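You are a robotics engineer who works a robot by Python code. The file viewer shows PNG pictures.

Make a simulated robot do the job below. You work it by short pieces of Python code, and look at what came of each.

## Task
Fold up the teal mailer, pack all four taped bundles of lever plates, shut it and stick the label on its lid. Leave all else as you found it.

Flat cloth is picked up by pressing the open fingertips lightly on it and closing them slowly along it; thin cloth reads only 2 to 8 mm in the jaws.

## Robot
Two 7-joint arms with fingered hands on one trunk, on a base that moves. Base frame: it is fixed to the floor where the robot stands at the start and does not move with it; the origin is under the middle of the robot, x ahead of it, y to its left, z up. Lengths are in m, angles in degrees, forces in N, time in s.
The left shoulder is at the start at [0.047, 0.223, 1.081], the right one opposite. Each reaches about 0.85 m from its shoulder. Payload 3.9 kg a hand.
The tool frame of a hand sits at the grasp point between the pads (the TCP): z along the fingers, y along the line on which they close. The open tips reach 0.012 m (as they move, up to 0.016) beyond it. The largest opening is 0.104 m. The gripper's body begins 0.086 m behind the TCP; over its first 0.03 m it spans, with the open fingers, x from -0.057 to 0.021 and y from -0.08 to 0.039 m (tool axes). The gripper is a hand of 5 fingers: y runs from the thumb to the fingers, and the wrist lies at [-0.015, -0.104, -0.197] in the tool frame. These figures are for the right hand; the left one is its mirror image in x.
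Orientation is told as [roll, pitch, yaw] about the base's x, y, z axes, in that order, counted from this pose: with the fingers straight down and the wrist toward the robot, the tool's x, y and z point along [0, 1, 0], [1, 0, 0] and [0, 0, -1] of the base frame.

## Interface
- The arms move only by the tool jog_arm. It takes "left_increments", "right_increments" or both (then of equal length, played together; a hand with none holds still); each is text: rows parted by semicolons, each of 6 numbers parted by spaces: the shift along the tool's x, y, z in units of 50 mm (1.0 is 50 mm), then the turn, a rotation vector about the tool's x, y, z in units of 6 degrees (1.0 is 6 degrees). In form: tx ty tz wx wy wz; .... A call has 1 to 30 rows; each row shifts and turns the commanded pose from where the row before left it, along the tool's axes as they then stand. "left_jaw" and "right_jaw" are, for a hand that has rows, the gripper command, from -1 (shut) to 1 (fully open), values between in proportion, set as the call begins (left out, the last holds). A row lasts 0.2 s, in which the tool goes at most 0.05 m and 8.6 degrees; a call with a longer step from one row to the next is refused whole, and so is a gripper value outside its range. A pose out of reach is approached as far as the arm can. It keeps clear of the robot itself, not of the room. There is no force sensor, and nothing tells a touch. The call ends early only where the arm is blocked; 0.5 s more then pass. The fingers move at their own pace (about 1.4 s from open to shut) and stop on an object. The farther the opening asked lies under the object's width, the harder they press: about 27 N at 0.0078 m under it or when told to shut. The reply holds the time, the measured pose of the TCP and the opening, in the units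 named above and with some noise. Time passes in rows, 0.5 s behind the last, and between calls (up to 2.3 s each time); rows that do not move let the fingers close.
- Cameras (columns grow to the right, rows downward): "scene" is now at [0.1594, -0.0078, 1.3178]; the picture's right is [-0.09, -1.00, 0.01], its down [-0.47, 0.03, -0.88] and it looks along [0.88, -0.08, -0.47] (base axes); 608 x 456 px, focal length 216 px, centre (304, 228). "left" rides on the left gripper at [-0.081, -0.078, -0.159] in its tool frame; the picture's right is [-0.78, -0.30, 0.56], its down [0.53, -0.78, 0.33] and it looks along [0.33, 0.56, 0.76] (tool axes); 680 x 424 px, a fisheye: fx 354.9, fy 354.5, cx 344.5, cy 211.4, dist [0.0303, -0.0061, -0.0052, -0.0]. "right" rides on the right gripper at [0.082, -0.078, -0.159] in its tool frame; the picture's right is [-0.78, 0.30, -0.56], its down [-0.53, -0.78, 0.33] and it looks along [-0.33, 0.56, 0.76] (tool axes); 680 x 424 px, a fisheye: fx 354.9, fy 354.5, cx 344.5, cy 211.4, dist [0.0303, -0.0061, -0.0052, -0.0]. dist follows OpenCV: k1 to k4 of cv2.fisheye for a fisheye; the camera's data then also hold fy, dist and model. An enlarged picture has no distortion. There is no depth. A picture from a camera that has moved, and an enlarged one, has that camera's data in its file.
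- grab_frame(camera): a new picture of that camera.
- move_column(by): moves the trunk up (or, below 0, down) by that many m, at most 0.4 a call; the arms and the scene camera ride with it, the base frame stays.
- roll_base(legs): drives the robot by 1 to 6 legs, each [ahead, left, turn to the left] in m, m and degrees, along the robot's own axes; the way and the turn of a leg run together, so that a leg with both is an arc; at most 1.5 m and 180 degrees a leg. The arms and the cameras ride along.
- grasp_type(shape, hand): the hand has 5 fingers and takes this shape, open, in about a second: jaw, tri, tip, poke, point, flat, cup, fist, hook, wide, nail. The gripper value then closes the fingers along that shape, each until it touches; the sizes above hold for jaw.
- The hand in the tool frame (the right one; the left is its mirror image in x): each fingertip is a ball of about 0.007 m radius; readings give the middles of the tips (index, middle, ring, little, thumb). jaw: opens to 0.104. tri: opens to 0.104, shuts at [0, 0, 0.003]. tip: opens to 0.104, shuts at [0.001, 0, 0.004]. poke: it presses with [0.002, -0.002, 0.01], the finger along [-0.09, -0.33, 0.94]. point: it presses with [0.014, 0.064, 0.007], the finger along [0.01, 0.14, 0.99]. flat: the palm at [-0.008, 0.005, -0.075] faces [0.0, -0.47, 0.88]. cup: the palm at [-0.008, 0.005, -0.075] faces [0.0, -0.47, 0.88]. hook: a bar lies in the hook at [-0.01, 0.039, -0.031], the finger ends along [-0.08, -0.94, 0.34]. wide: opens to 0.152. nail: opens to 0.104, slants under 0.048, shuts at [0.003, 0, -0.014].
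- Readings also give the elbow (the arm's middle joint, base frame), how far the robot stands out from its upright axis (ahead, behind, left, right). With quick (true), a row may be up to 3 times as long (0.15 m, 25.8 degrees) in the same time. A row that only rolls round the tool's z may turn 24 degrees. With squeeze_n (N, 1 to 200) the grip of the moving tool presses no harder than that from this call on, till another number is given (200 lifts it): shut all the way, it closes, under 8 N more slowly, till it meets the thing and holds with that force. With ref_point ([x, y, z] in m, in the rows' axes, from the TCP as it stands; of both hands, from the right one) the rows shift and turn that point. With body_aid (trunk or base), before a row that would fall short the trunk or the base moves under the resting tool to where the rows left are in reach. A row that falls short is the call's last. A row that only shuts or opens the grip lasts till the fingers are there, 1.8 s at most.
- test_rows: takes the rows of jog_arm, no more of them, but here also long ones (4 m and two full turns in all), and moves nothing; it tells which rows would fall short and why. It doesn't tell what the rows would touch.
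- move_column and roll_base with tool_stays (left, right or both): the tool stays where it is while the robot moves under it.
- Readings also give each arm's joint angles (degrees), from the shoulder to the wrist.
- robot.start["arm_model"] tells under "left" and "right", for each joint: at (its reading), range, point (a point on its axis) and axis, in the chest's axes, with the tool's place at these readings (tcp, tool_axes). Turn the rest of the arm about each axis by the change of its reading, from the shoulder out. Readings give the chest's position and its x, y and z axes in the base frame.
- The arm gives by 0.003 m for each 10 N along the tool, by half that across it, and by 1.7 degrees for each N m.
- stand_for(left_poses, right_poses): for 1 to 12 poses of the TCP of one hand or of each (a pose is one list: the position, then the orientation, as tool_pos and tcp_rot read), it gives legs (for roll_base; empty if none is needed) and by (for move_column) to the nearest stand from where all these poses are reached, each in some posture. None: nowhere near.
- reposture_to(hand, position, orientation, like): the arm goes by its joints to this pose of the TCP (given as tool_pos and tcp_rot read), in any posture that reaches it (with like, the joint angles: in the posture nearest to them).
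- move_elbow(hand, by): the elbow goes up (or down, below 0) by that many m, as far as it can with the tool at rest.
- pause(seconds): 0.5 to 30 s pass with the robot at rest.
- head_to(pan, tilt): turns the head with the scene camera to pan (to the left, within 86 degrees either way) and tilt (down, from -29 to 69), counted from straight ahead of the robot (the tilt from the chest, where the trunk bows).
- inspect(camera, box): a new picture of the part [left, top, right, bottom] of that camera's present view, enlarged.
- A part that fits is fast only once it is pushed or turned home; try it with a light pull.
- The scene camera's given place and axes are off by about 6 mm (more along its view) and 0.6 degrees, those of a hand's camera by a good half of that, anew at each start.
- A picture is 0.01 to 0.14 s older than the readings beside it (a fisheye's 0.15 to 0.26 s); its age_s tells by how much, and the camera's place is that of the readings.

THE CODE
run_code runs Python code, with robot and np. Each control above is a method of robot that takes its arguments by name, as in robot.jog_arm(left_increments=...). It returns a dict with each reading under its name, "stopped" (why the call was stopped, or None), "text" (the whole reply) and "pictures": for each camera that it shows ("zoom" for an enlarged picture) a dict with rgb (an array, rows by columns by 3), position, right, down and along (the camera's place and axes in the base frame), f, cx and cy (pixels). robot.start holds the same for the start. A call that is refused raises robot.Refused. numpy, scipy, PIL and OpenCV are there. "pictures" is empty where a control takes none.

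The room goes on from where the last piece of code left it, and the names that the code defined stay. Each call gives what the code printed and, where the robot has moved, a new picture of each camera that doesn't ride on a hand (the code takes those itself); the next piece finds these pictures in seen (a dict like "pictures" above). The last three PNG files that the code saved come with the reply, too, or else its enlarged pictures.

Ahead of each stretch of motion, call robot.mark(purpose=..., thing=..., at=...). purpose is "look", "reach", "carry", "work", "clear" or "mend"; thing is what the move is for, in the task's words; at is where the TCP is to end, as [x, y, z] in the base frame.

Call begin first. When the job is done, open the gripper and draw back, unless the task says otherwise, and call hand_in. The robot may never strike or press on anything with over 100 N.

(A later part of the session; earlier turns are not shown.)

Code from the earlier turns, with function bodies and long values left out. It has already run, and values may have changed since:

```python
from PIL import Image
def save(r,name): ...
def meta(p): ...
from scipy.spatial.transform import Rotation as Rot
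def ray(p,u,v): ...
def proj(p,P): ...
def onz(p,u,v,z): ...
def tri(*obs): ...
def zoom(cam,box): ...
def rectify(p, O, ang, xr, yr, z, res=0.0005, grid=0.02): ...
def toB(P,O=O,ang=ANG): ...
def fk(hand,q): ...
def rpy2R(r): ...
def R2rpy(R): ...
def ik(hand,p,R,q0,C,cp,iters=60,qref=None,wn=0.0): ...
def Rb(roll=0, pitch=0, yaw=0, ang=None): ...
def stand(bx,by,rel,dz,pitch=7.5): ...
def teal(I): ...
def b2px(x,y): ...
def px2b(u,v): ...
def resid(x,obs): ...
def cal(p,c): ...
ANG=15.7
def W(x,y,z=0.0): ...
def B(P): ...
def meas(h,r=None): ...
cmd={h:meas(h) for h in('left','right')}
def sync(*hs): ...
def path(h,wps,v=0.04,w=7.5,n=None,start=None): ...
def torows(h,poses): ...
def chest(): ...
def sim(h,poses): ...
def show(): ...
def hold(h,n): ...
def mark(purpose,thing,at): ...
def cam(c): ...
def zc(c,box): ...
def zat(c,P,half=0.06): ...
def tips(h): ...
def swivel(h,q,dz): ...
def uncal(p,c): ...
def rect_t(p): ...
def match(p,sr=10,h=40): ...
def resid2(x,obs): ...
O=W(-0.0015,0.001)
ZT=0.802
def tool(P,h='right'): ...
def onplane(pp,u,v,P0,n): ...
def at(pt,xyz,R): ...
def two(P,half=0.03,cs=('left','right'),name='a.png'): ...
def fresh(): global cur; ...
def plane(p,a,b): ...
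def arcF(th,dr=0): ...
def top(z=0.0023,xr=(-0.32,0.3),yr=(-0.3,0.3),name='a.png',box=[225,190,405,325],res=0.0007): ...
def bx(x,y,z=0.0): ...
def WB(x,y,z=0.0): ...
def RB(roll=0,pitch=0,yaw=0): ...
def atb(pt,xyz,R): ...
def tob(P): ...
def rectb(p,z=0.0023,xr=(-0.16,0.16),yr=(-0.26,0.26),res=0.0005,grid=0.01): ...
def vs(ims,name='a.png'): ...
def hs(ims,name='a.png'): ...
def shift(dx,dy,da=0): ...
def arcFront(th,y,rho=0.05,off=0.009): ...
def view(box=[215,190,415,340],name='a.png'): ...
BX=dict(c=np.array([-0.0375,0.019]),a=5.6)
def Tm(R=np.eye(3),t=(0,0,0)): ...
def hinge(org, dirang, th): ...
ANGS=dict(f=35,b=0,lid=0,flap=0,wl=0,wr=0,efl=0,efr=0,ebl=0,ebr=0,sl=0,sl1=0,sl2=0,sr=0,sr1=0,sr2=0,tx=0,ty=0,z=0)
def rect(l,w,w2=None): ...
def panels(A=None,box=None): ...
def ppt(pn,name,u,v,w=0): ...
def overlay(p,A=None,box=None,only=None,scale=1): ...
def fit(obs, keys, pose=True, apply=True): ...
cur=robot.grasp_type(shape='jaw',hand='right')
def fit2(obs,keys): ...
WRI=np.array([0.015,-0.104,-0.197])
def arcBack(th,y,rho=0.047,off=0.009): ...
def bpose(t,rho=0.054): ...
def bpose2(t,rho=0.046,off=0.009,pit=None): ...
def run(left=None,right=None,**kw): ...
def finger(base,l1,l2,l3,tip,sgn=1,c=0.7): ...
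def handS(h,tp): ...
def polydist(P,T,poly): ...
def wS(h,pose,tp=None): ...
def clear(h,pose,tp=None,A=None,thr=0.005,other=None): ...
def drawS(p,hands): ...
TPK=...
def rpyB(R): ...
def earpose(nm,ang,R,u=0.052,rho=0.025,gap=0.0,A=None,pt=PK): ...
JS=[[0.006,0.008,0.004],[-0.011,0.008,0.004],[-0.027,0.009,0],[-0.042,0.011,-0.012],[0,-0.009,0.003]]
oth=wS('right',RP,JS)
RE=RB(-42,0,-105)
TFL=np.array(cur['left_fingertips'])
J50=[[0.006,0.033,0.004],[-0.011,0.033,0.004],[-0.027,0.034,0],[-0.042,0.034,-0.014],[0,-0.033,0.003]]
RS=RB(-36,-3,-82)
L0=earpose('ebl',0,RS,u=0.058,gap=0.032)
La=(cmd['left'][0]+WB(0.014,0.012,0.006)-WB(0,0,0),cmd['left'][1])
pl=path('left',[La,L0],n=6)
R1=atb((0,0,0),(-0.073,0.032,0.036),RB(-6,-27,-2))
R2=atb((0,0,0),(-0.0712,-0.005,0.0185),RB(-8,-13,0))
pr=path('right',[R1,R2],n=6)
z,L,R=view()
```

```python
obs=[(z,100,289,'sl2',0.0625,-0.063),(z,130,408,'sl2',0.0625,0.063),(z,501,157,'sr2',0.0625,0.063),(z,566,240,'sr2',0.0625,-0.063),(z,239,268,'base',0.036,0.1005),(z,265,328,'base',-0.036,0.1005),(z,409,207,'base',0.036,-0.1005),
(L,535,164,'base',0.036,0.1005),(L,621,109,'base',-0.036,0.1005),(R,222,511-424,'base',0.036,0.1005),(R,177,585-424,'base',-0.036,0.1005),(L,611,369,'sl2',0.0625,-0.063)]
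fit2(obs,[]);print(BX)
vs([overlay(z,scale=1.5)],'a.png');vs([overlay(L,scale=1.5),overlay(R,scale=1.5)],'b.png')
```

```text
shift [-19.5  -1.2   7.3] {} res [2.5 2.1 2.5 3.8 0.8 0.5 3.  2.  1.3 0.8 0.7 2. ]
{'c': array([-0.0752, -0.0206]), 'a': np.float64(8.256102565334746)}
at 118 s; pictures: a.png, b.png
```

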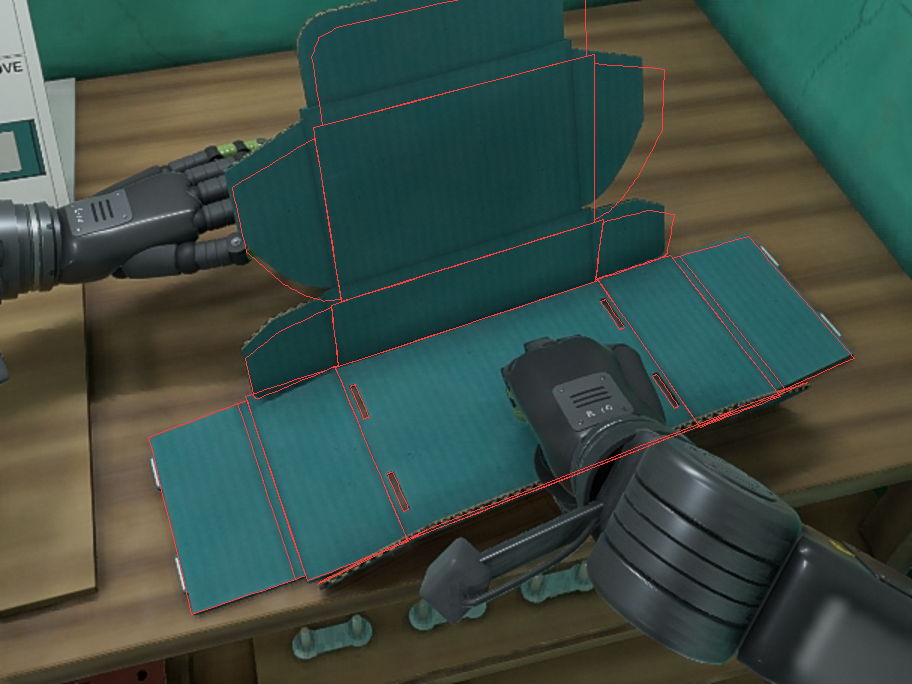

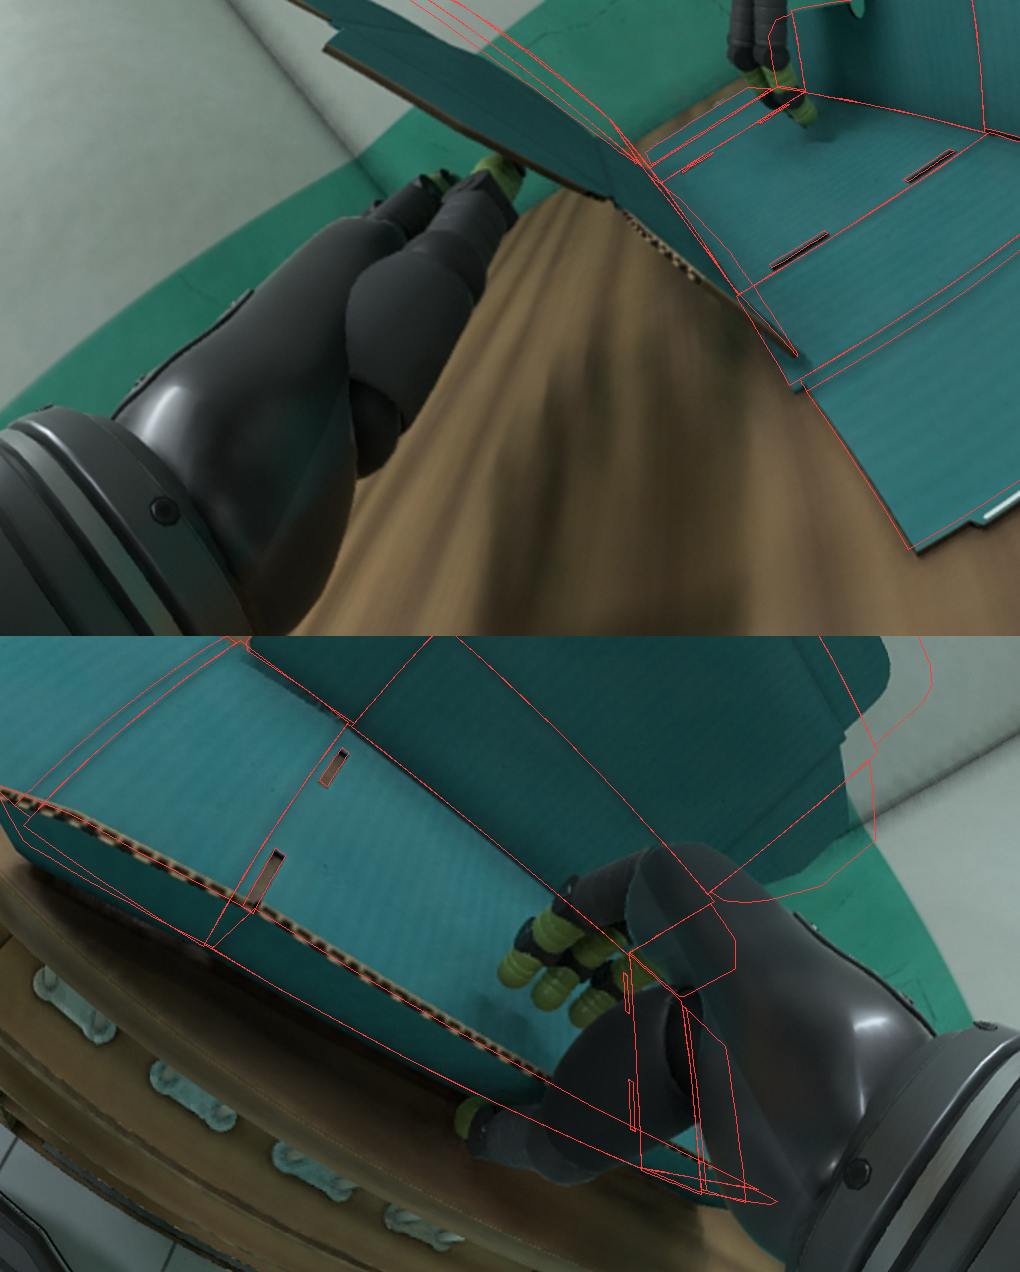

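```python
k_=1/1.5
o2=[(z,301*k_,108*k_,'lid',0.133,0.097),(z,571*k_,40*k_,'lid',0.133,-0.097),(z,243*k_,348*k_,'ebl',0.0635,-0.046),(z,666*k_,212*k_,'ebr',0.0635,0.046),(z,225*k_,168*k_,'wl',0.055,-0.108),(z,642*k_,58*k_,'wr',0.055,0.108),(z,322*k_,588*k_,'efl',0.0635,0.046),(z,808*k_,386*k_,'efr',0.0635,-0.046),(L,797*k_,352*k_,'ebl',0.0635,-0.005),(L,327*k_,47*k_,'wl',0.055,-0.108)]
fit2(obs+o2,['b','lid','f','ebl','efl']);print(BX)
vs([overlay(z,scale=1.5)],'a.png');vs([overlay(L,scale=1.5),overlay(R,scale=1.5)],'b.png')
print(clear('left',cmd['left']),clear('right',cmd['right']),tob(cmd['right'][0]),rpyB(cmd['right'][1]))
```

```text
shift [-0.2  0.2 -0. ] {'b': 74.587, 'lid': -7.398, 'f': 65.453, 'ebl': 5.869, 'efl': -5.53} res [2.6 2.4 2.5 3.7 0.6 0.2 3.2 1.9 1.1 0.7 0.8 1.9 1.1 0.6 1.4 2.9 1.1 1.5 0.7 0.8 0.9 2.4]
{'c': array([-0.0754, -0.0204]), 'a': np.float64(8.20966784485988)}
[] ['f-t1 -6', 'f-t2 -4', 'table-t3 2'] [-0.0516  0.0022  0.0185] [ -9.6 -11.9  -7.3]
at 118 s; pictures: a.png, b.png
```

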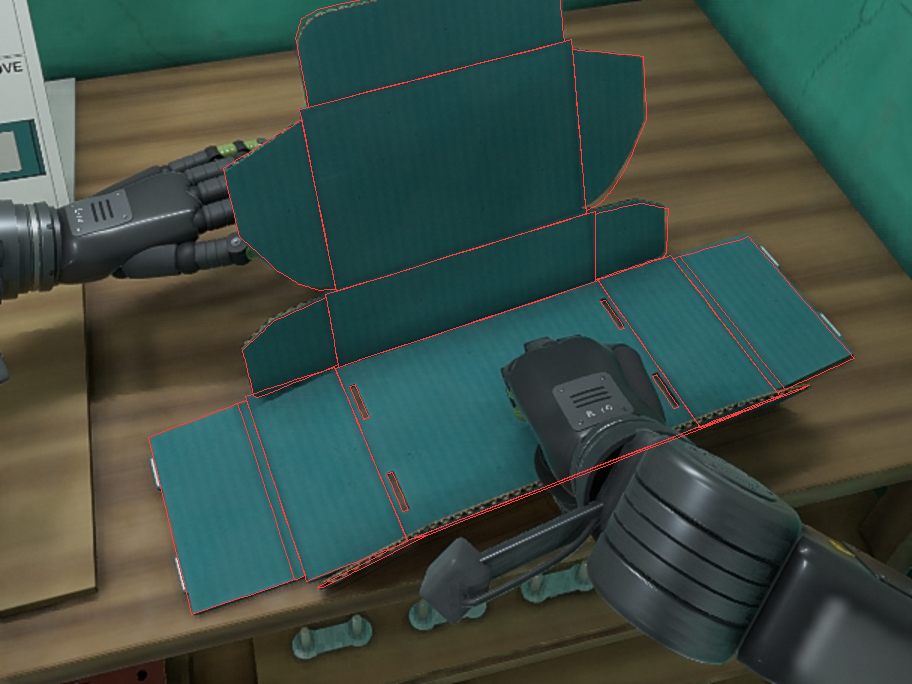

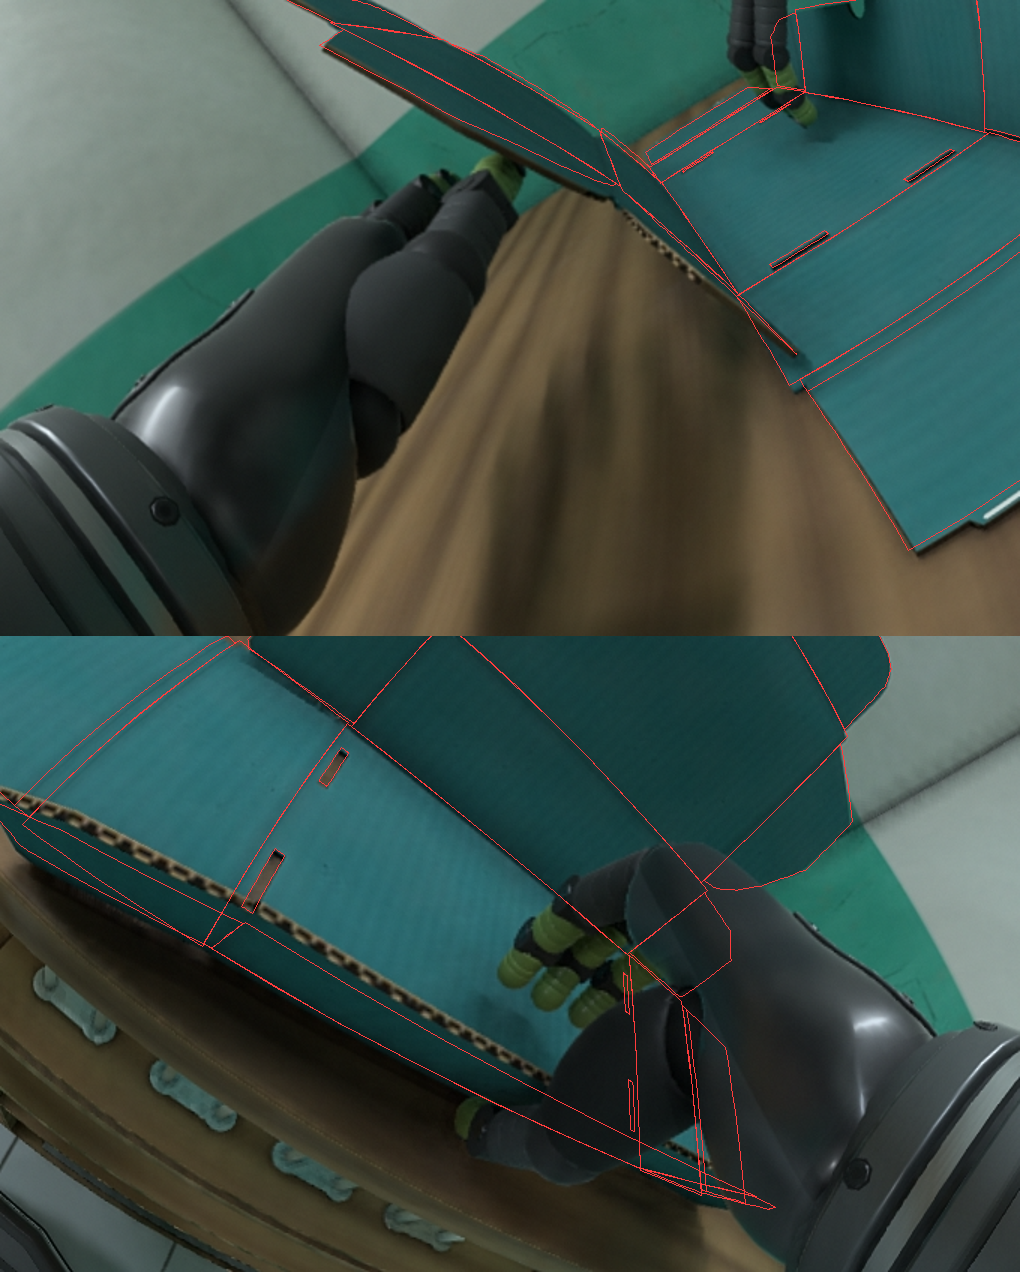

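```python
ANGS['f']=70
RP=atb((0,0,0),(-0.0705,0.0,0.0145),RB(-9,-10,0));RP2=atb((0,0,0),(-0.0705,0.0,0.0055),RB(-9,-10,0))
pr=path('right',[RP],n=3)
sim('right',pr)
mark('reach','front wall of the teal mailer (pinch and hold down)',RP2[0])
cur=robot.grasp_type(shape='poke',hand='left');print(cur['stopped'],cur['left_fingertips'])
pr=pr+[RP]+path('right',[RP2],n=2,start=RP)
run(None,pr,right_jaw=-1,squeeze_n=200)
z,L,R=view();vs([overlay(z,scale=1.5)],'a.png');vs([overlay(L),overlay(R)],'b.png')
```

```text
right n 3 end q [ 15.  41. -46. 129.  -0. -74.  42.] maxerr 0.0001 q6min -77.0 elbow Y min -0.270 z min 0.123
None [[-0.0016, 0.0033, 0.0034], [0.0094, -0.0047, -0.0449], [0.0245, -0.0066, -0.0486], [0.0396, -0.0089, -0.0553], [-0.0105, 0.0008, -0.0375]]
left B [0.054  0.1506 0.0261] err mm [-1.1  3.5  0.3] deg 0.5 w 0.0002 q [43.5, 14.7, -29.6, 52.4, 102.0, -63.3, -82.3] elb [-0.25  0.43  0.16]
right B [-0.1421 -0.0293  0.0131] err mm [3.1 1.2 7.6] deg 0.8 w 0.0 q [13.9, 40.5, -45.5, 128.7, -0.8, -73.3, 42.3] elb [-0.47 -0.27  0.13]
at 121 s; pictures: scene, a.png, b.png
```

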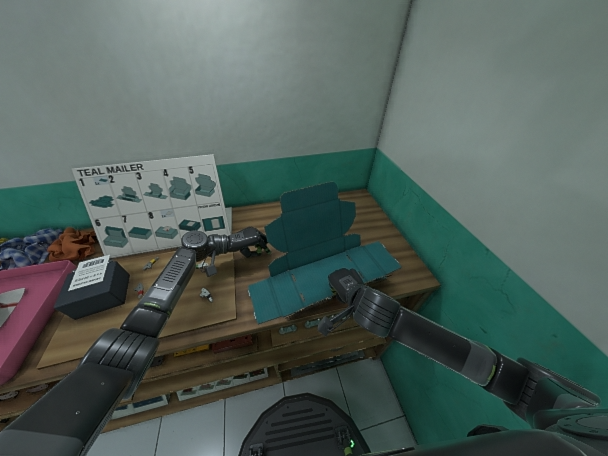

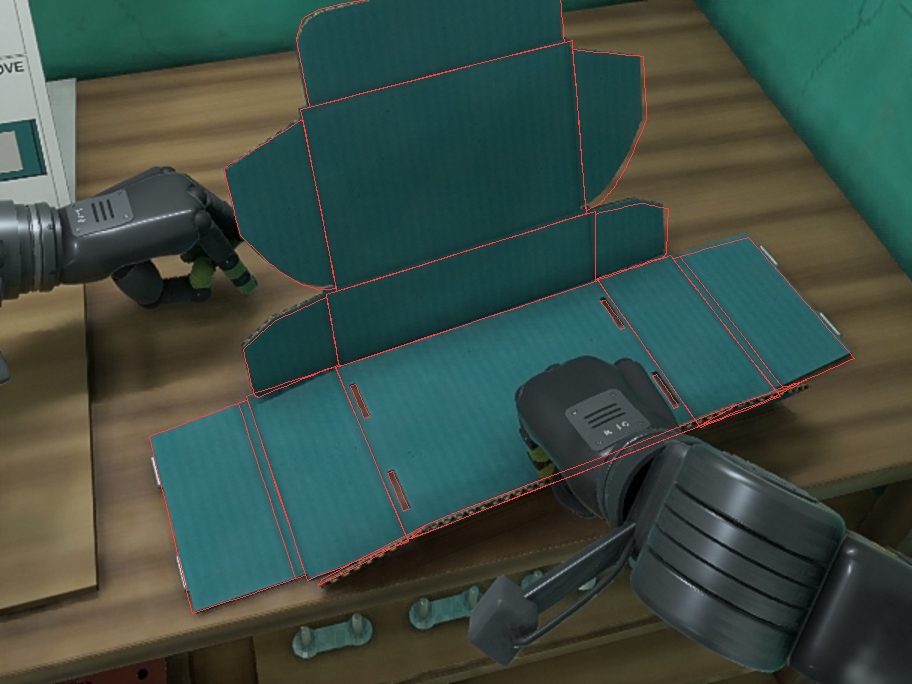

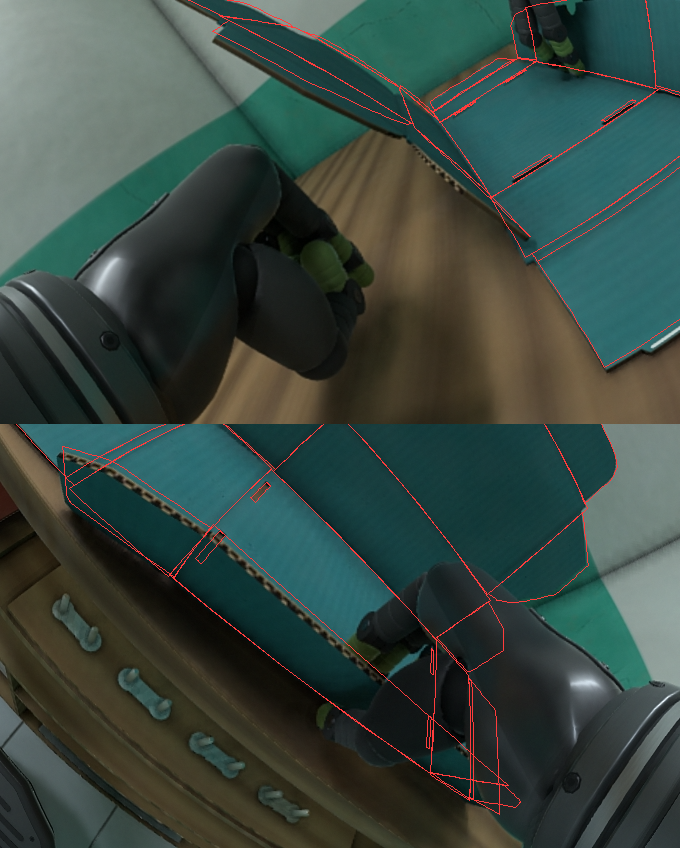

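```python
TPK=cur['left_fingertips'];print(TPK);PK=np.array(TPK[0])
A={'b':82,'lid':-7}
wp=[earpose('ebl',4,RB(-38,0,-88),u=0.055,gap=0.004,A={'b':75},pt=PK)]
for a,yw in((25,-91),(50,-95),(75,-99),(100,-103),(118,-106),(132,-108)):
    wp.append(earpose('ebl',a,RB(-42,0,yw),u=0.055,A=A,pt=PK))
oth=wS('right',meas('right'))
for p,a in zip(wp,(4,25,50,75,100,118,132)): print(tob(p[0]).round(3),clear('left',p,TPK,{**A,'ebl':a},0.005,oth))
pl=path('left',wp,v=[0.035]+[0.022]*6)
sim('left',pl)
mark('work','back left ear of the teal mailer',wp[-1][0])
run(pl)
z,L,R=view();vs([overlay(z,{**ANGS,**A,'ebl':132},scale=1.5)],'a.png');vs([L['rgb'],R['rgb']],'b.png')
```

```text
[[-0.0023, 0.0, 0.0027], [0.0094, -0.0046, -0.0473], [0.0255, -0.0074, -0.0548], [0.0369, -0.0077, -0.062], [-0.0062, -0.0031, -0.0405]]
[0.086 0.162 0.026] ['ebl-i2 3', 'ebl-i3 3']
[0.06  0.16  0.031] ['ebl-i2 -1', 'ebl-i3 -1']
[0.038 0.149 0.034] ['ebl-i3 -0', 'ebl-i2 2']
[0.024 0.129 0.036] ['ebl-i3 0']
[0.019 0.105 0.037] ['ebl-i3 0']
[0.022 0.088 0.037] ['ebl-i3 0']
[0.028 0.076 0.036] ['ebl-i3 0', 'ebl-r2 3']
left n 9 end q [ 32.  12. -34.  74. 100. -61. -91.] maxerr 0.0001 q6min -62.0 elbow Y min 0.425 z min 0.106
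left B [-0.0585  0.0604  0.0378] err mm [0.4 1.8 1.8] deg 0.4 w 0.0002 q [32.1, 13.0, -34.9, 75.0, 100.1, -60.5, -89.7] elb [-0.3   0.43  0.12]
right B [-0.1417 -0.0298  0.0129] err mm [3.5 0.7 7.4] deg 1.1 w 0.0 q [13.7, 40.7, -45.5, 128.6, -1.1, -72.7, 42.5] elb [-0.47 -0.27  0.14]
at 124 s; pictures: scene, a.png, b.png
```

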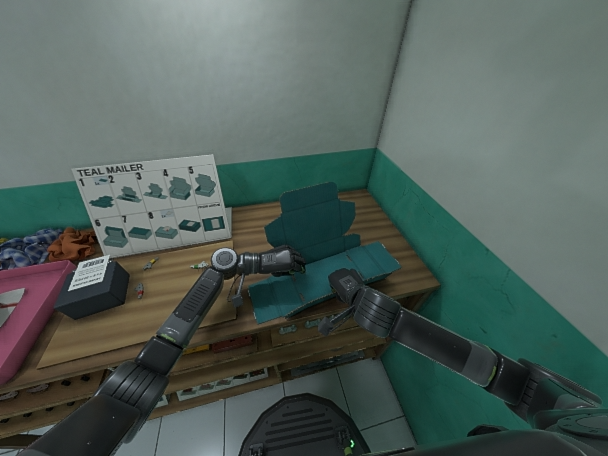

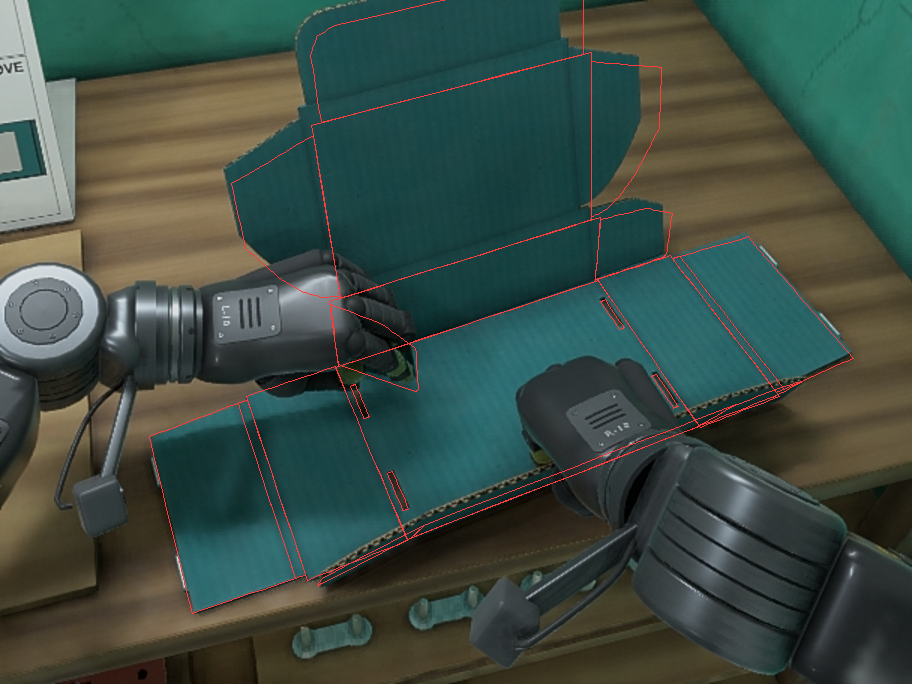

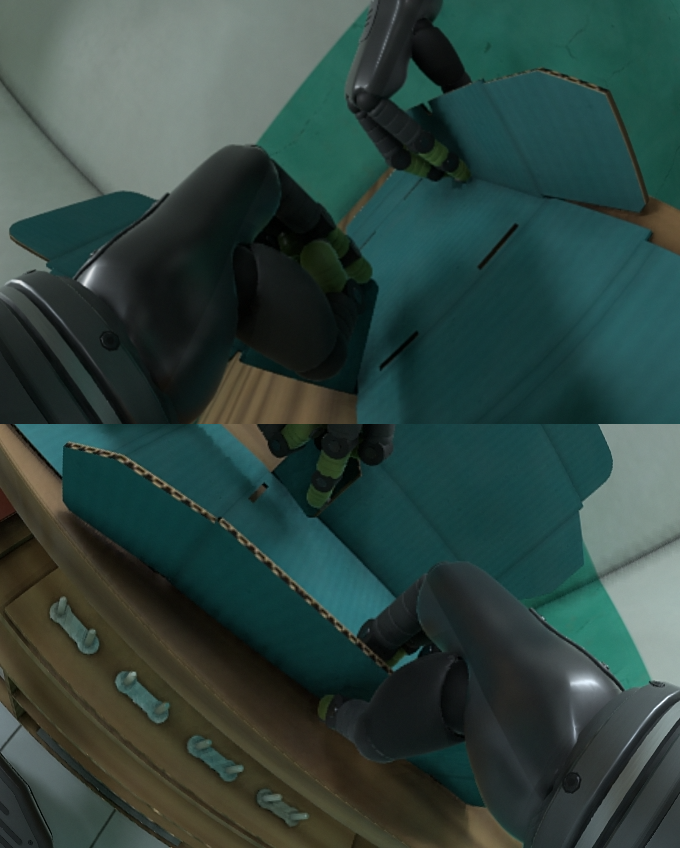

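```python
ANGS.update(b=73,lid=-7,f=80,efl=-8,ebl=62)
RF=RB(-42,0,-100)
w0=[earpose('ebl',130,RB(-42,0,-108),u=0.055,A={'b':72},pt=PK),atb(PK,(0.005,0.095,0.042),RB(-42,0,-106)),atb(PK,(-0.025,0.16,0.042),RB(-42,0,-103)),atb(PK,(-0.07,0.186,0.036),RF),atb(PK,(-0.098,0.172,0.03),RF)]
p0=path('left',w0,v=[0.02,0.035,0.04,0.04,0.03])
for p in p0: print(tob(p[0]).round(3),clear('left',p,TPK,{},0.006,oth))
A={'f':85}
w1=[earpose('efl',a,RF,u=0.055,A=A if a<100 else {'f':78},pt=PK) for a in(0,25,50,75,100,118,132)]
for p,a in zip(w1,(0,25,50,75,100,118,132)): print(tob(p[0]).round(3),clear('left',p,TPK,{**A,'efl':a},0.005,oth))
pl=path('left',w0+w1,v=[0.02,0.035,0.04,0.04,0.03]+[0.022]*7)
sim('left',pl)
```

```text
[0.033 0.078 0.043] ['ebl-t2 -10', 'ebl-t3 1']
[0.007 0.097 0.044] []
[-0.007  0.131  0.044] []
[-0.025  0.163  0.044] []
[-0.059  0.183  0.04 ] []
[-0.084  0.184  0.035] []
[-0.096  0.174  0.032] []
[-0.078  0.161  0.029] ['efl-i3 -0', 'efl-i2 0']
[-0.054  0.16   0.031] ['efl-i3 0', 'efl-i2 3']
[-0.032  0.148  0.033] ['efl-i3 0']
[-0.018  0.129  0.034] ['efl-i3 0']
[-0.017  0.106  0.041] ['efl-i3 -1']
[-0.02   0.088  0.04 ] ['efl-i3 -2', 'efl-i2 4']
[-0.025  0.076  0.039] ['efl-i3 -2', 'efl-i2 2']
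left n 14 end q [ 23.  16. -37.  90.  94. -51. -77.] maxerr 0.0002 q6min -61.0 elbow Y min 0.427 z min 0.095
at 124 s; pictures: none, as the robot has not moved
```

```python
mark('work','front left ear of the teal mailer',w1[-1][0])
run(pl)
z,L,R=view();vs([overlay(z,{**ANGS,'efl':130},scale=1.5)],'a.png');vs([L['rgb'],R['rgb']],'b.png')
```

```text
left B [-0.1111  0.0531  0.0406] err mm [0.4 1.9 1.9] deg 0.2 w 0.0002 q [23.2, 16.4, -36.6, 90.1, 93.8, -51.2, -76.3] elb [-0.34  0.45  0.1 ]
right B [-0.1418 -0.0294  0.0129] err mm [3.3 1.  7.4] deg 1.1 w 0.0 q [13.7, 40.6, -45.6, 128.5, -1.2, -72.7, 42.5] elb [-0.47 -0.27  0.14]
at 127 s; pictures: scene, a.png, b.png
```

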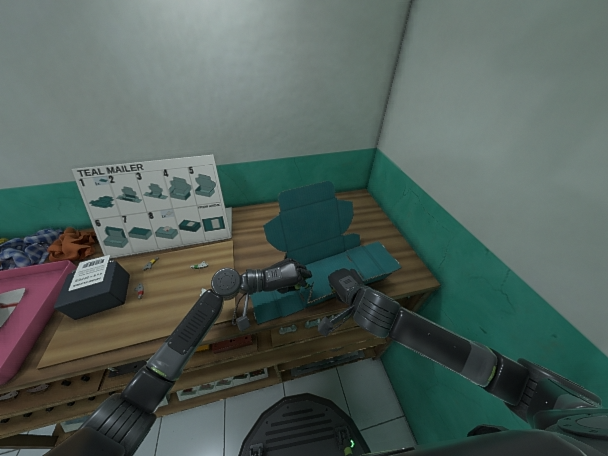

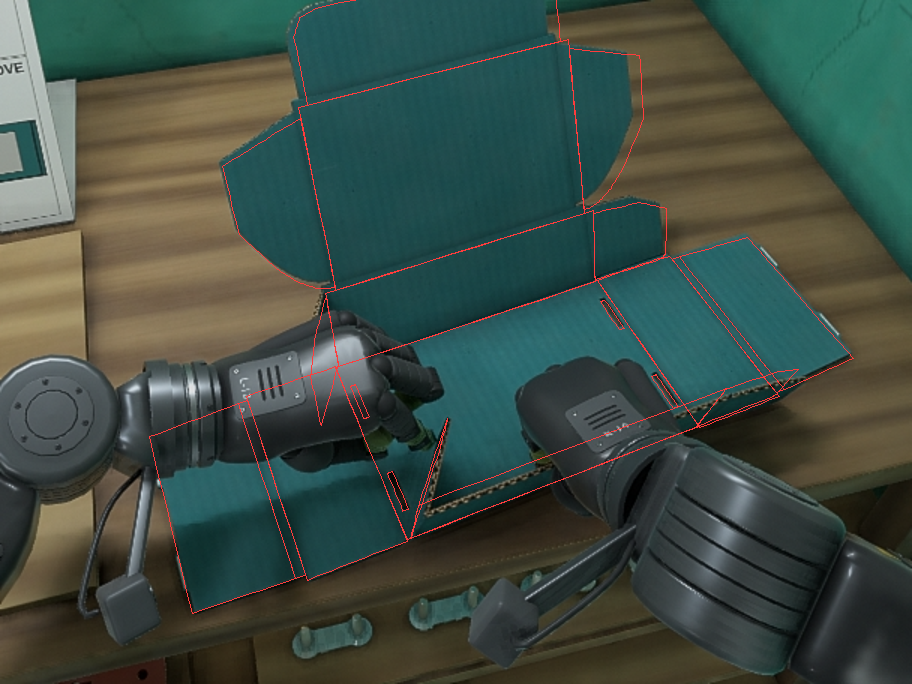

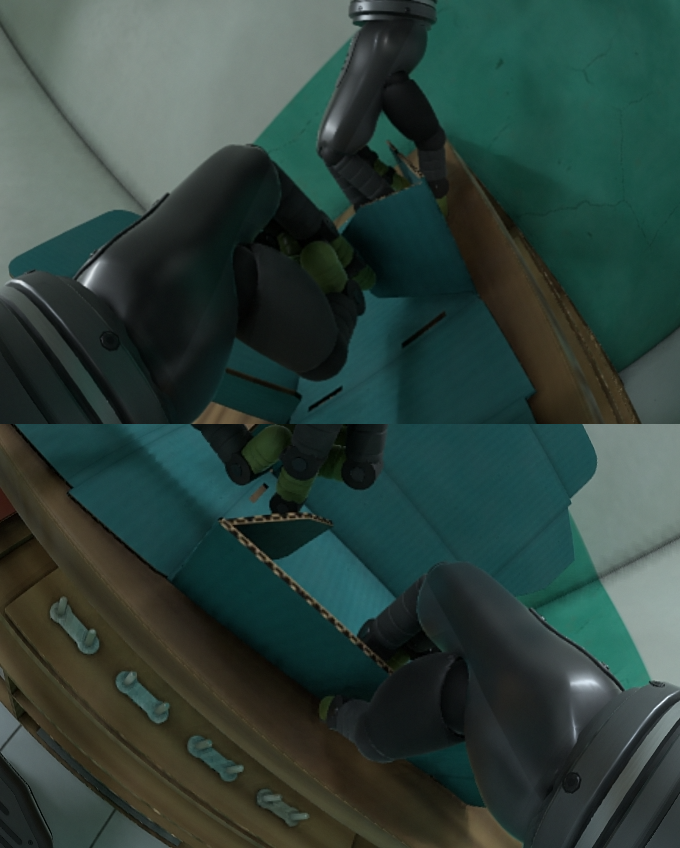

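```python
zb=zc('scene',[120,235,260,340]);vs([np.asarray(Image.fromarray(zb['rgb']).resize((1216,912),Image.BICUBIC))],'a.png')
rectify(zb,O,ANG,(-0.2,0.2),(0.2,0.62),ZT+0.02,res=0.0005).save('b.png')
```

```text
at 127 s; pictures: a.png, b.png
```

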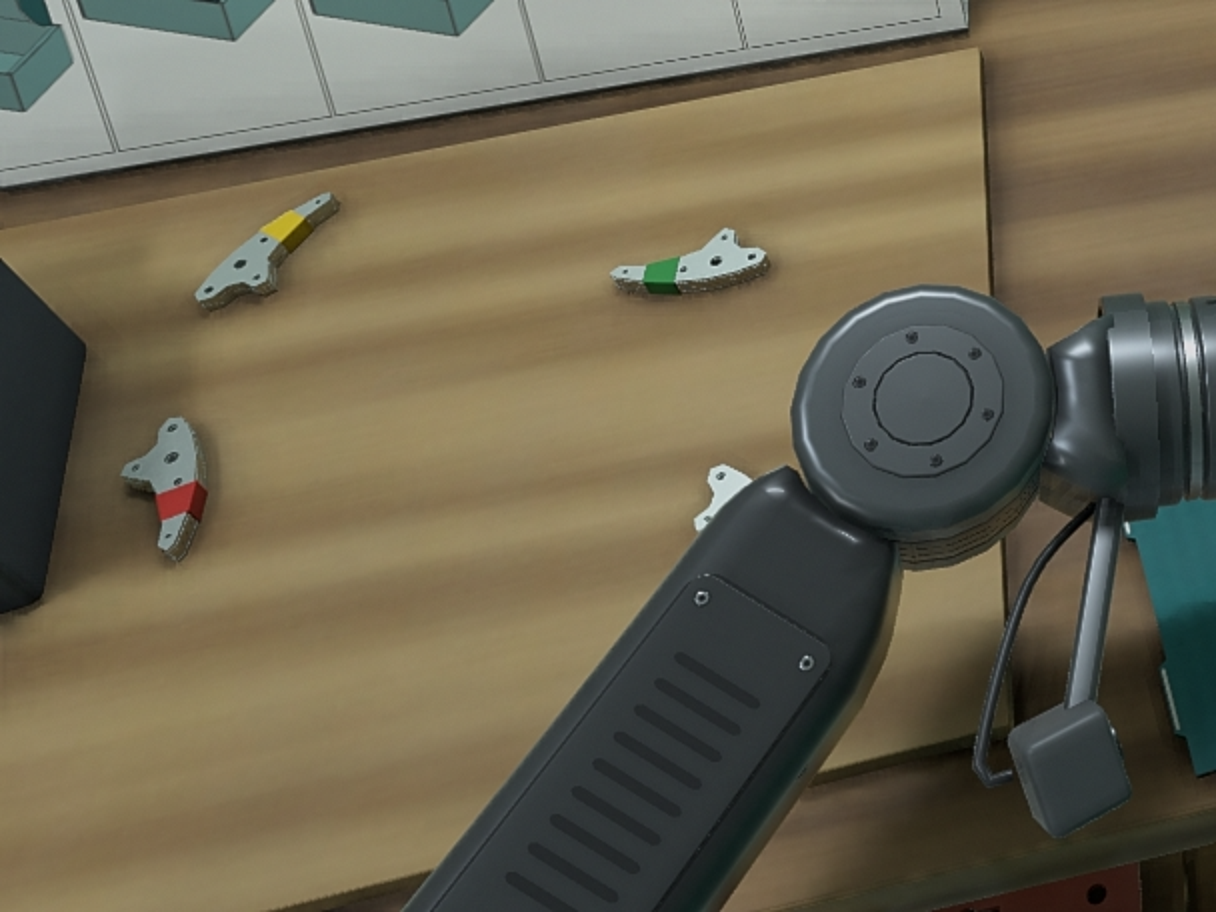

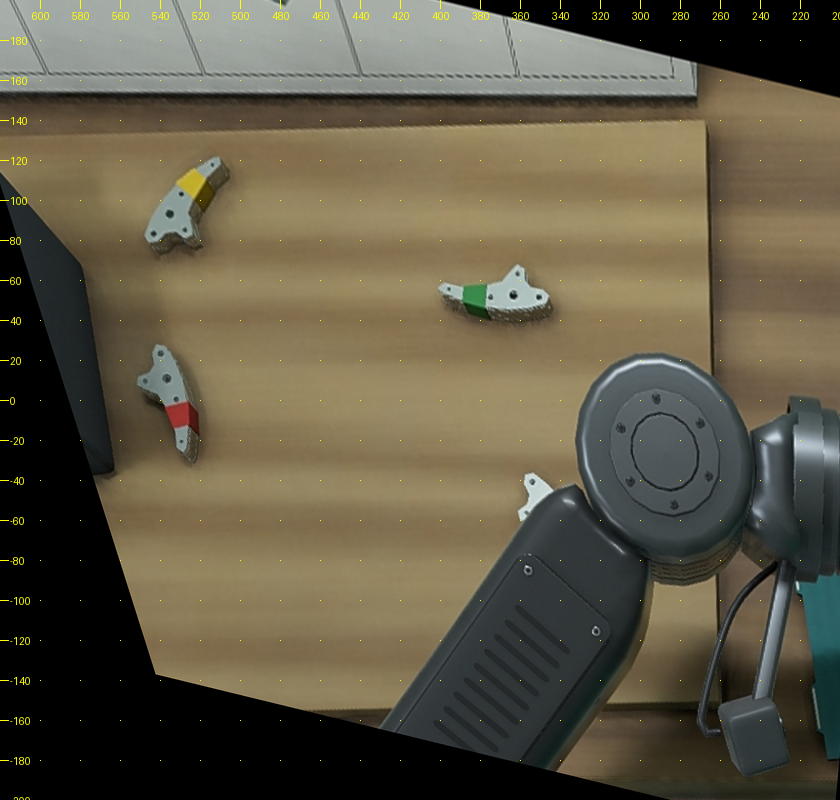

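```python
ANGS.update(b=72,lid=-8,f=77,efl=62,ebl=62)
MF=np.array(TFL[1])
RFL=RB(-17,0,-82)
def sidepose(pt,R,al,b1=0,b2=0,u=0.046,x=0.0,gap=0,s='sl',A=None):
    pn=panels({**ANGS,**(A or {}),s:al,s+'1':b1,s+'2':b2});v=-x if s=='sl' else x
    P=ppt(pn,s+'2',u,v,-0.0092-gap);return (P-R@np.array(pt),R)
print(tob(sidepose((0,0,0),RFL,0,x=0.02)[0]))
Lu=atb(MF,(0,0.262,0.016),RFL);Lh=atb(MF,(0,0.255,0.088),RB(-22,0,-85))
print(tob(Lu[0]),tob(Lh[0]),B(Lu[0]+Lu[1]@WRI*np.array([1,1,1])))
def lowest(h,pose,tp):
    P,r,N=wS(h,pose,tp);Pb=np.array([B(p) for p in P]);o=[]
    for nm in set(N):
        i=[k for k in range(len(N)) if N[k]==nm];j=i[np.argmin((Pb[i,2]-r[i]))];o.append((round((Pb[j,2]-r[j])*1000),nm,Pb[j,:2].round(3).tolist()))
    return sorted(o)[:7]
print(lowest('left',Lu,TFL))
w=[atb(PK,(0.0,0.125,0.05),RB(-40,0,-98)),atb(PK,(0,0.2,0.055),RB(-33,0,-92)),Lh]
p0=path('left',w,v=[0.035,0.048,0.048])
for p in p0: print(tob(p[0]).round(3),clear('left',p,TPK,{},0.006,oth))
sim('left',p0+path('left',[Lu],start=Lh)+path('left',[sidepose(MF,RFL,a) for a in(10,30,50,70,90)],start=Lu))
def rot_about(pose,P,axis,deg):
    Q=Rot.from_rotvec(np.array(axis)*np.radians(deg)).as_matrix();return (P+Q@(pose[0]-P),Q@pose[1])
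EX=WB(1,0,0)-WB(0,0,0);EY=WB(0,1,0)-WB(0,0,0);EZ=np.array([0,0,1.])
G=atb((0,0,0),(-0.0705,0.0,0.0135),RB(-9,-10,0))
RL=rot_about(rot_about(G,G[0],EY,-5),WB(0,-0.2415,0),EX,5.5);RL=(RL[0]+EZ*0.006+EY*0.012,RL[1]);print(tob(RL[0]));sim('right',path('right',[RL]))
```

```text
[ 0.02   0.225 -0.007]
[-0.0258  0.3549 -0.0328] [-0.0204  0.3444  0.0308] [-0.1738  0.4837  0.1249]
[(9, 'm3', [-0.113, 0.239]), (10, 'r3', [-0.094, 0.253]), (12, 'i3', [-0.136, 0.242]), (13, 't2', [-0.176, 0.302]), (14, 'l3', [-0.08, 0.284]), (14, 't3', [-0.176, 0.302]), (15, 't1', [-0.176, 0.339])]
[-0.017  0.087  0.043] ['efl-t2 -3', 'efl-t3 -2']
[-0.003  0.115  0.05 ] []
[0.006 0.151 0.055] []
[0.003 0.197 0.057] []
[-0.001  0.239  0.055] []
[-0.007  0.282  0.049] []
[-0.015  0.324  0.038] ['board-i3 3']
[-0.02   0.344  0.031] ['board-i3 -4']
left n 18 end q [ 25.  37. -36. 116.  68. -60. -24.] maxerr 0.0000 q6min -60.0 elbow Y min 0.457 z min 0.098
[-0.0705  0.0096  0.0426]
right n 1 end q [ 12.  42. -42. 133.   0. -71.  46.] maxerr 0.0000 q6min -71.0 elbow Y min -0.276 z min 0.140
at 127 s; pictures: none, as the robot has not moved
```

```python
Lh=atb(MF,(-0.012,0.285,0.095),RB(-24,0,-84));Lu=atb(MF,(-0.015,0.298,0.025),RB(-18,0,-82))
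w=[atb(PK,(0.002,0.125,0.05),RB(-40,0,-98)),atb(PK,(0,0.2,0.06),RB(-33,0,-92)),Lh]
p0=path('left',w,v=[0.035,0.048,0.048])
RL=rot_about(rot_about(G,G[0],EY,-5),WB(0,-0.2415,0),EX,6.5);RL=(RL[0]+EZ*0.006+EY*0.035+EX*0.008,RL[1]);print(tob(RL[0]))
RLa=rot_about(rot_about(G,G[0],EY,-2),WB(0,-0.2415,0),EX,2.5);RLa=(RLa[0]+EZ*0.004+EY*0.006,RLa[1])
pr=path('right',[RLa,RL],v=0.02,w=4);sim('right',pr)
print(lowest('left',Lu,TFL),lowest('left',Lh,TPK))
mark('reach','left side panel of the teal mailer',Lu[0])
run(p0)
cur=robot.grasp_type(shape='flat',hand='left');print(cur['stopped'])
run(path('left',[Lu],n=len(pr)),pr)
z,L,R=view([190,190,410,345]);vs([z['rgb']],'a.png')
```

```text
[-0.0625  0.0319  0.0468]
right n 4 end q [ 14.  38. -44. 132.  -1. -74.  45.] maxerr 0.0002 q6min -74.0 elbow Y min -0.272 z min 0.126
[(18, 'm3', [-0.133, 0.272]), (19, 'r3', [-0.114, 0.287]), (21, 'i3', [-0.156, 0.275]), (21, 't2', [-0.196, 0.335]), (22, 'l3', [-0.1, 0.318]), (22, 't1', [-0.196, 0.372]), (22, 't3', [-0.196, 0.335])] [(26, 'i3', [-0.164, 0.341]), (45, 't2', [-0.176, 0.377]), (46, 't3', [-0.176, 0.377]), (47, 'i2', [-0.165, 0.342]), (54, 't1', [-0.184, 0.41]), (58, 'm2', [-0.154, 0.354]), (58, 'm3', [-0.154, 0.354])]
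left B [-0.1596  0.3482  0.037 ] err mm [2.7 5.2 2.1] deg 0.3 w 0.0002 q [-3.1, 57.1, -12.3, 110.5, 108.8, -53.1, -67.3] elb [-0.45  0.66  0.2 ]
right B [-0.1418 -0.0293  0.0129] err mm [3.4 1.1 7.4] deg 1.1 w 0.0 q [13.7, 40.6, -45.5, 128.4, -1.2, -72.7, 42.5] elb [-0.47 -0.27  0.14]
None
left B [-0.1707  0.3616 -0.0239] err mm [0.8 1.7 1.5] deg 0.3 w 0.0958 q [-5.0, 55.7, -16.3, 106.9, 101.6, -50.2, -67.7] elb [-0.46  0.65  0.2 ]
right B [-0.141   0.0015  0.0449] err mm [ 0.8 -0.8 -1.9] deg 0.2 w 0.0 q [14.5, 38.4, -44.6, 132.6, -0.7, -73.4, 45.9] elb [-0.47 -0.26  0.13]
at 132 s; pictures: scene, b.png, a.png
```

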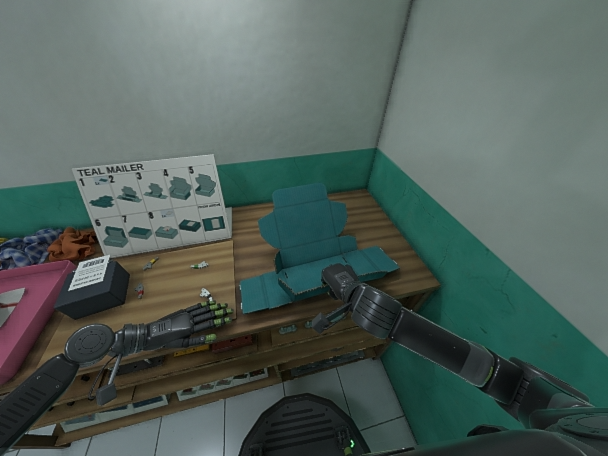

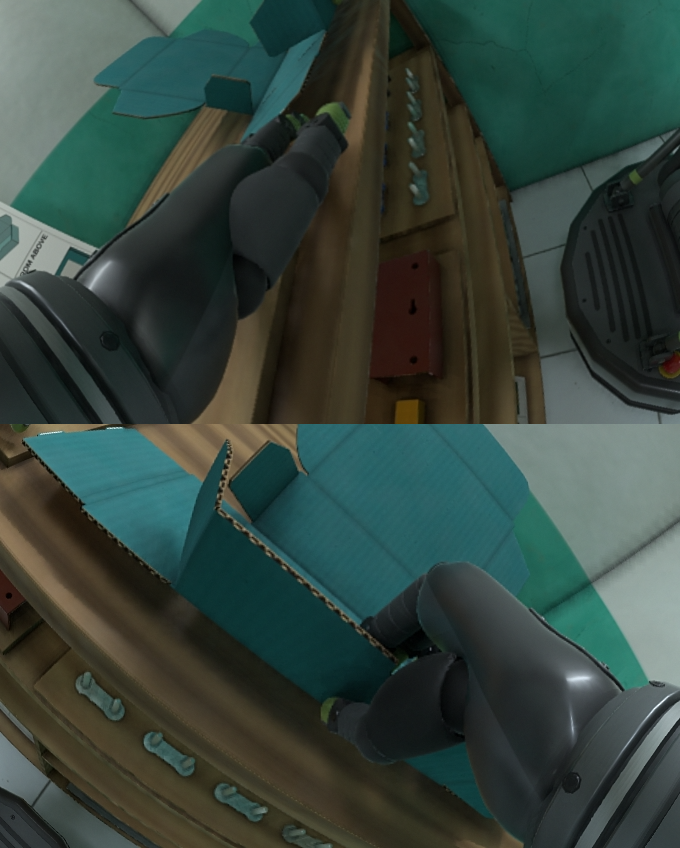

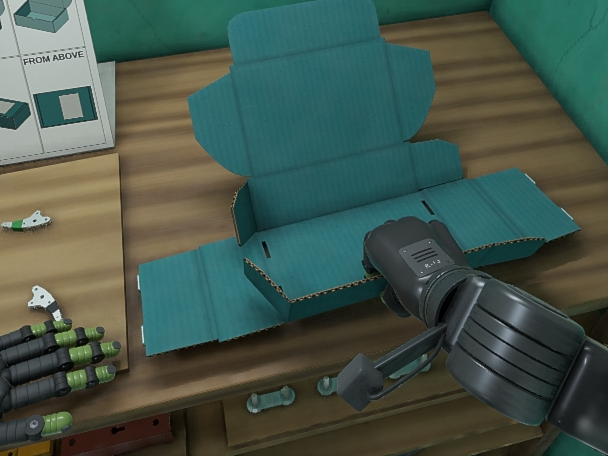

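```python
BX0={'c':BX['c'].copy(),'a':BX['a']};AN0=dict(ANGS)
obs=[(z,138,263,'sl2',0.0625,-0.063),(z,146,355,'sl2',0.0625,0.063),(z,218,340,'sl',0.0655,0.0695),(z,522,167,'sr2',0.0625,0.063),(z,580,230,'sr2',0.0625,-0.063),(z,266,249,'base',0.036,0.1005),(z,429,206,'base',0.036,-0.1005),(z,231,66,'lid',0.133,0.097),(z,384,39,'lid',0.133,-0.097),(z,290,301,'f',0.0645,-0.1045),(z,244,259,'efl',0.0635,0.046),(z,543,239,'efr',0.0635,-0.046),(z,457,147,'ebr',0.0635,0.046),
(R,22,14,'sl2',0.0625,0.063),(R,80,81,'sl',0.0655,0.0695),(R,177,160,'base',-0.0685,0.107),(R,217,84,'f',0.0645,-0.1045),(R,229,17,'efl',0.0635,0.046),(L,325,33,'sl2',0.0625,0.063)]
fit2(obs[:-1],['tx','ty','z','sl','f','b','lid','efl']);print(BX)
pn=panels();print([B(ppt(pn,'sl2',0.0625,v)).round(3) for v in(-0.063,0,0.063)],[B(ppt(pn,'sr2',0.0625,v)).round(3) for v in(-0.063,0,0.063)])
vs([overlay(z,scale=1.5)],'a.png');vs([overlay(L,scale=1.5),overlay(R,scale=1.5)],'b.png');print([B(t).round(3) for t in tips('left')],cur['left_fingertips'])
```

```text
shift [ 0.8 23.9 -4.7] {'tx': 0.374, 'ty': 12.27, 'z': 0.019, 'sl': 0.567, 'f': 64.263, 'b': 44.778, 'lid': 19.903, 'efl': 63.066} res [1.1 0.6 0.8 4.  4.3 1.2 1.4 1.5 0.9 1.7 0.1 3.2 3.7 1.1 2.  1.7 0.5 0.9]
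{'c': array([-0.0746,  0.0035]), 'a': np.float64(3.488212559834869)}
[array([-0.027,  0.248,  0.011]), array([-0.089,  0.245,  0.024]), array([-0.15 ,  0.241,  0.038])] [array([-0.122, -0.241,  0.033]), array([-0.06 , -0.238,  0.02 ]), array([ 0.001, -0.234,  0.007])]
[array([-0.157,  0.278,  0.03 ]), array([-0.131,  0.274,  0.026]), array([-0.114,  0.289,  0.027]), array([-0.099,  0.318,  0.031]), array([-0.196,  0.315,  0.04 ])] [[-0.0122, 0.0959, -0.0248], [0.0115, 0.1063, -0.019], [0.0326, 0.0976, -0.0236], [0.0545, 0.076, -0.0357], [-0.0396, 0.055, -0.0473]]
at 132 s; pictures: a.png, b.png
```

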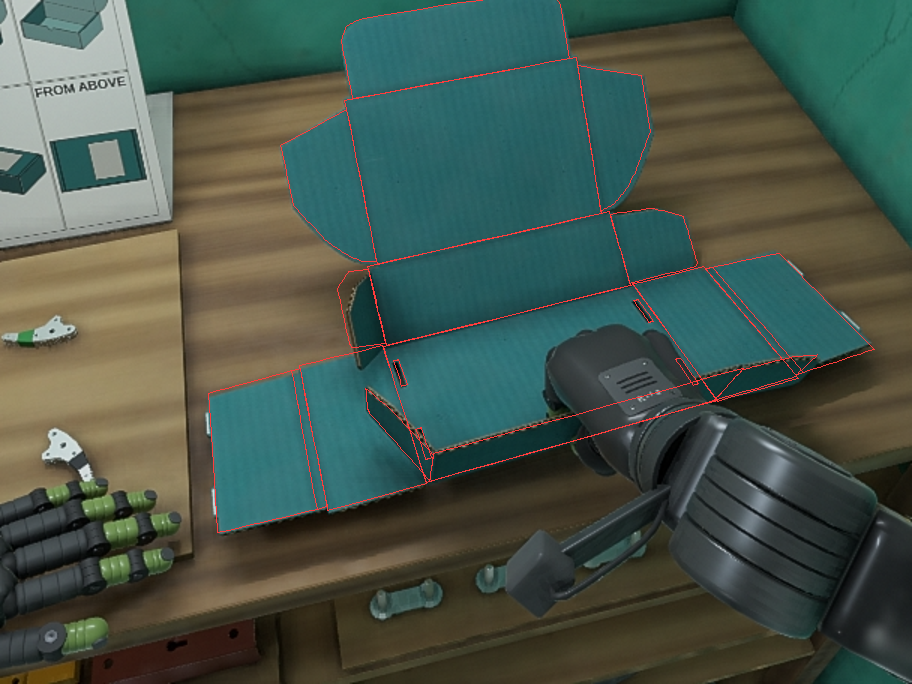

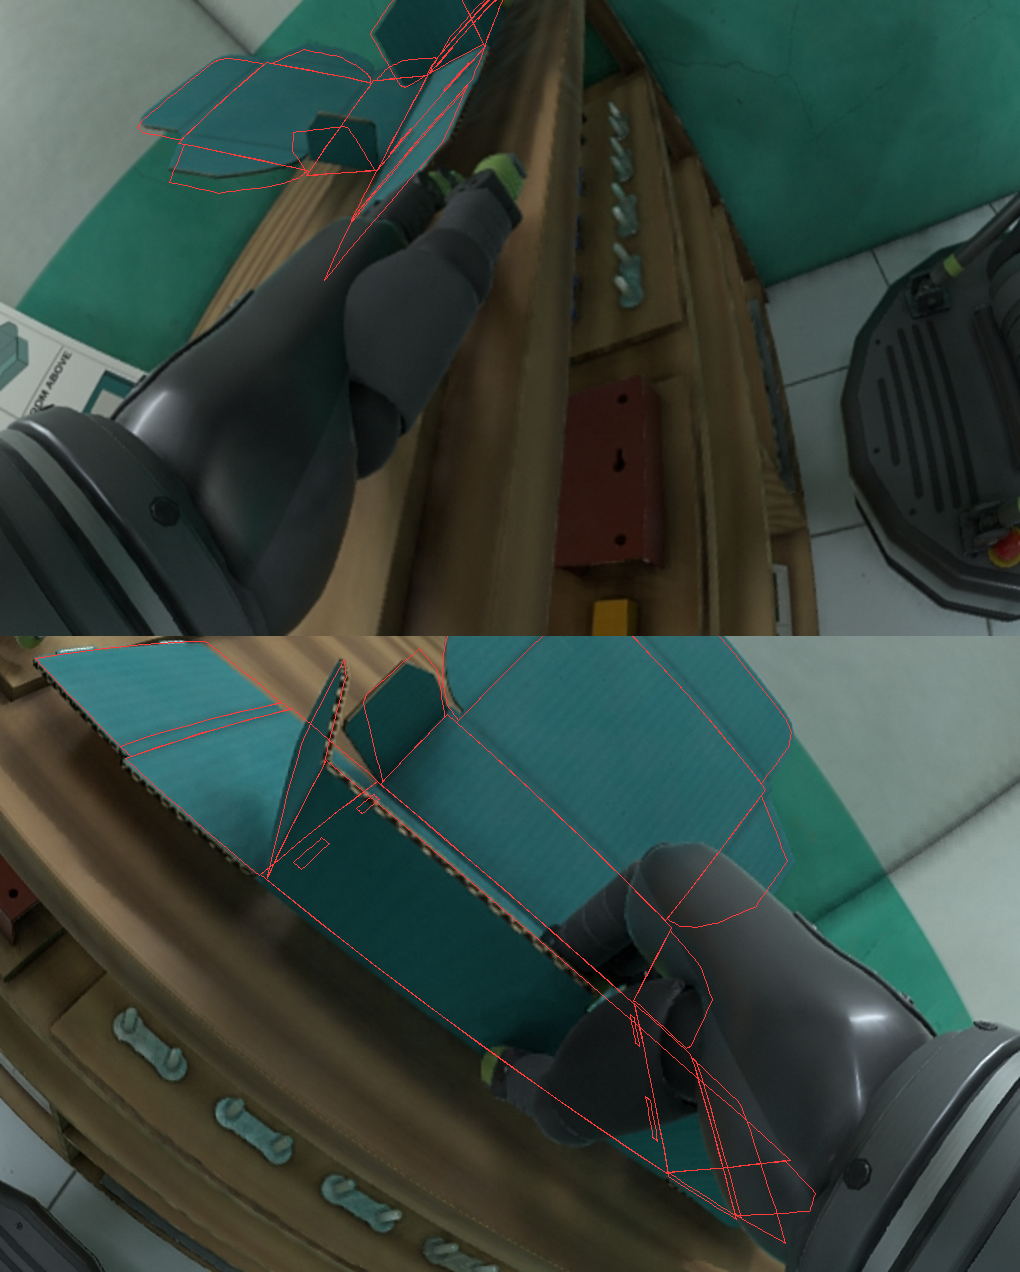

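```python
zl=zc('left',[70,0,350,175]);vs([zl['rgb'],overlay(zl)],'a.png');print(zl['rgb'].shape)
```

```text
(680, 680, 3)
at 132 s; pictures: a.png
```

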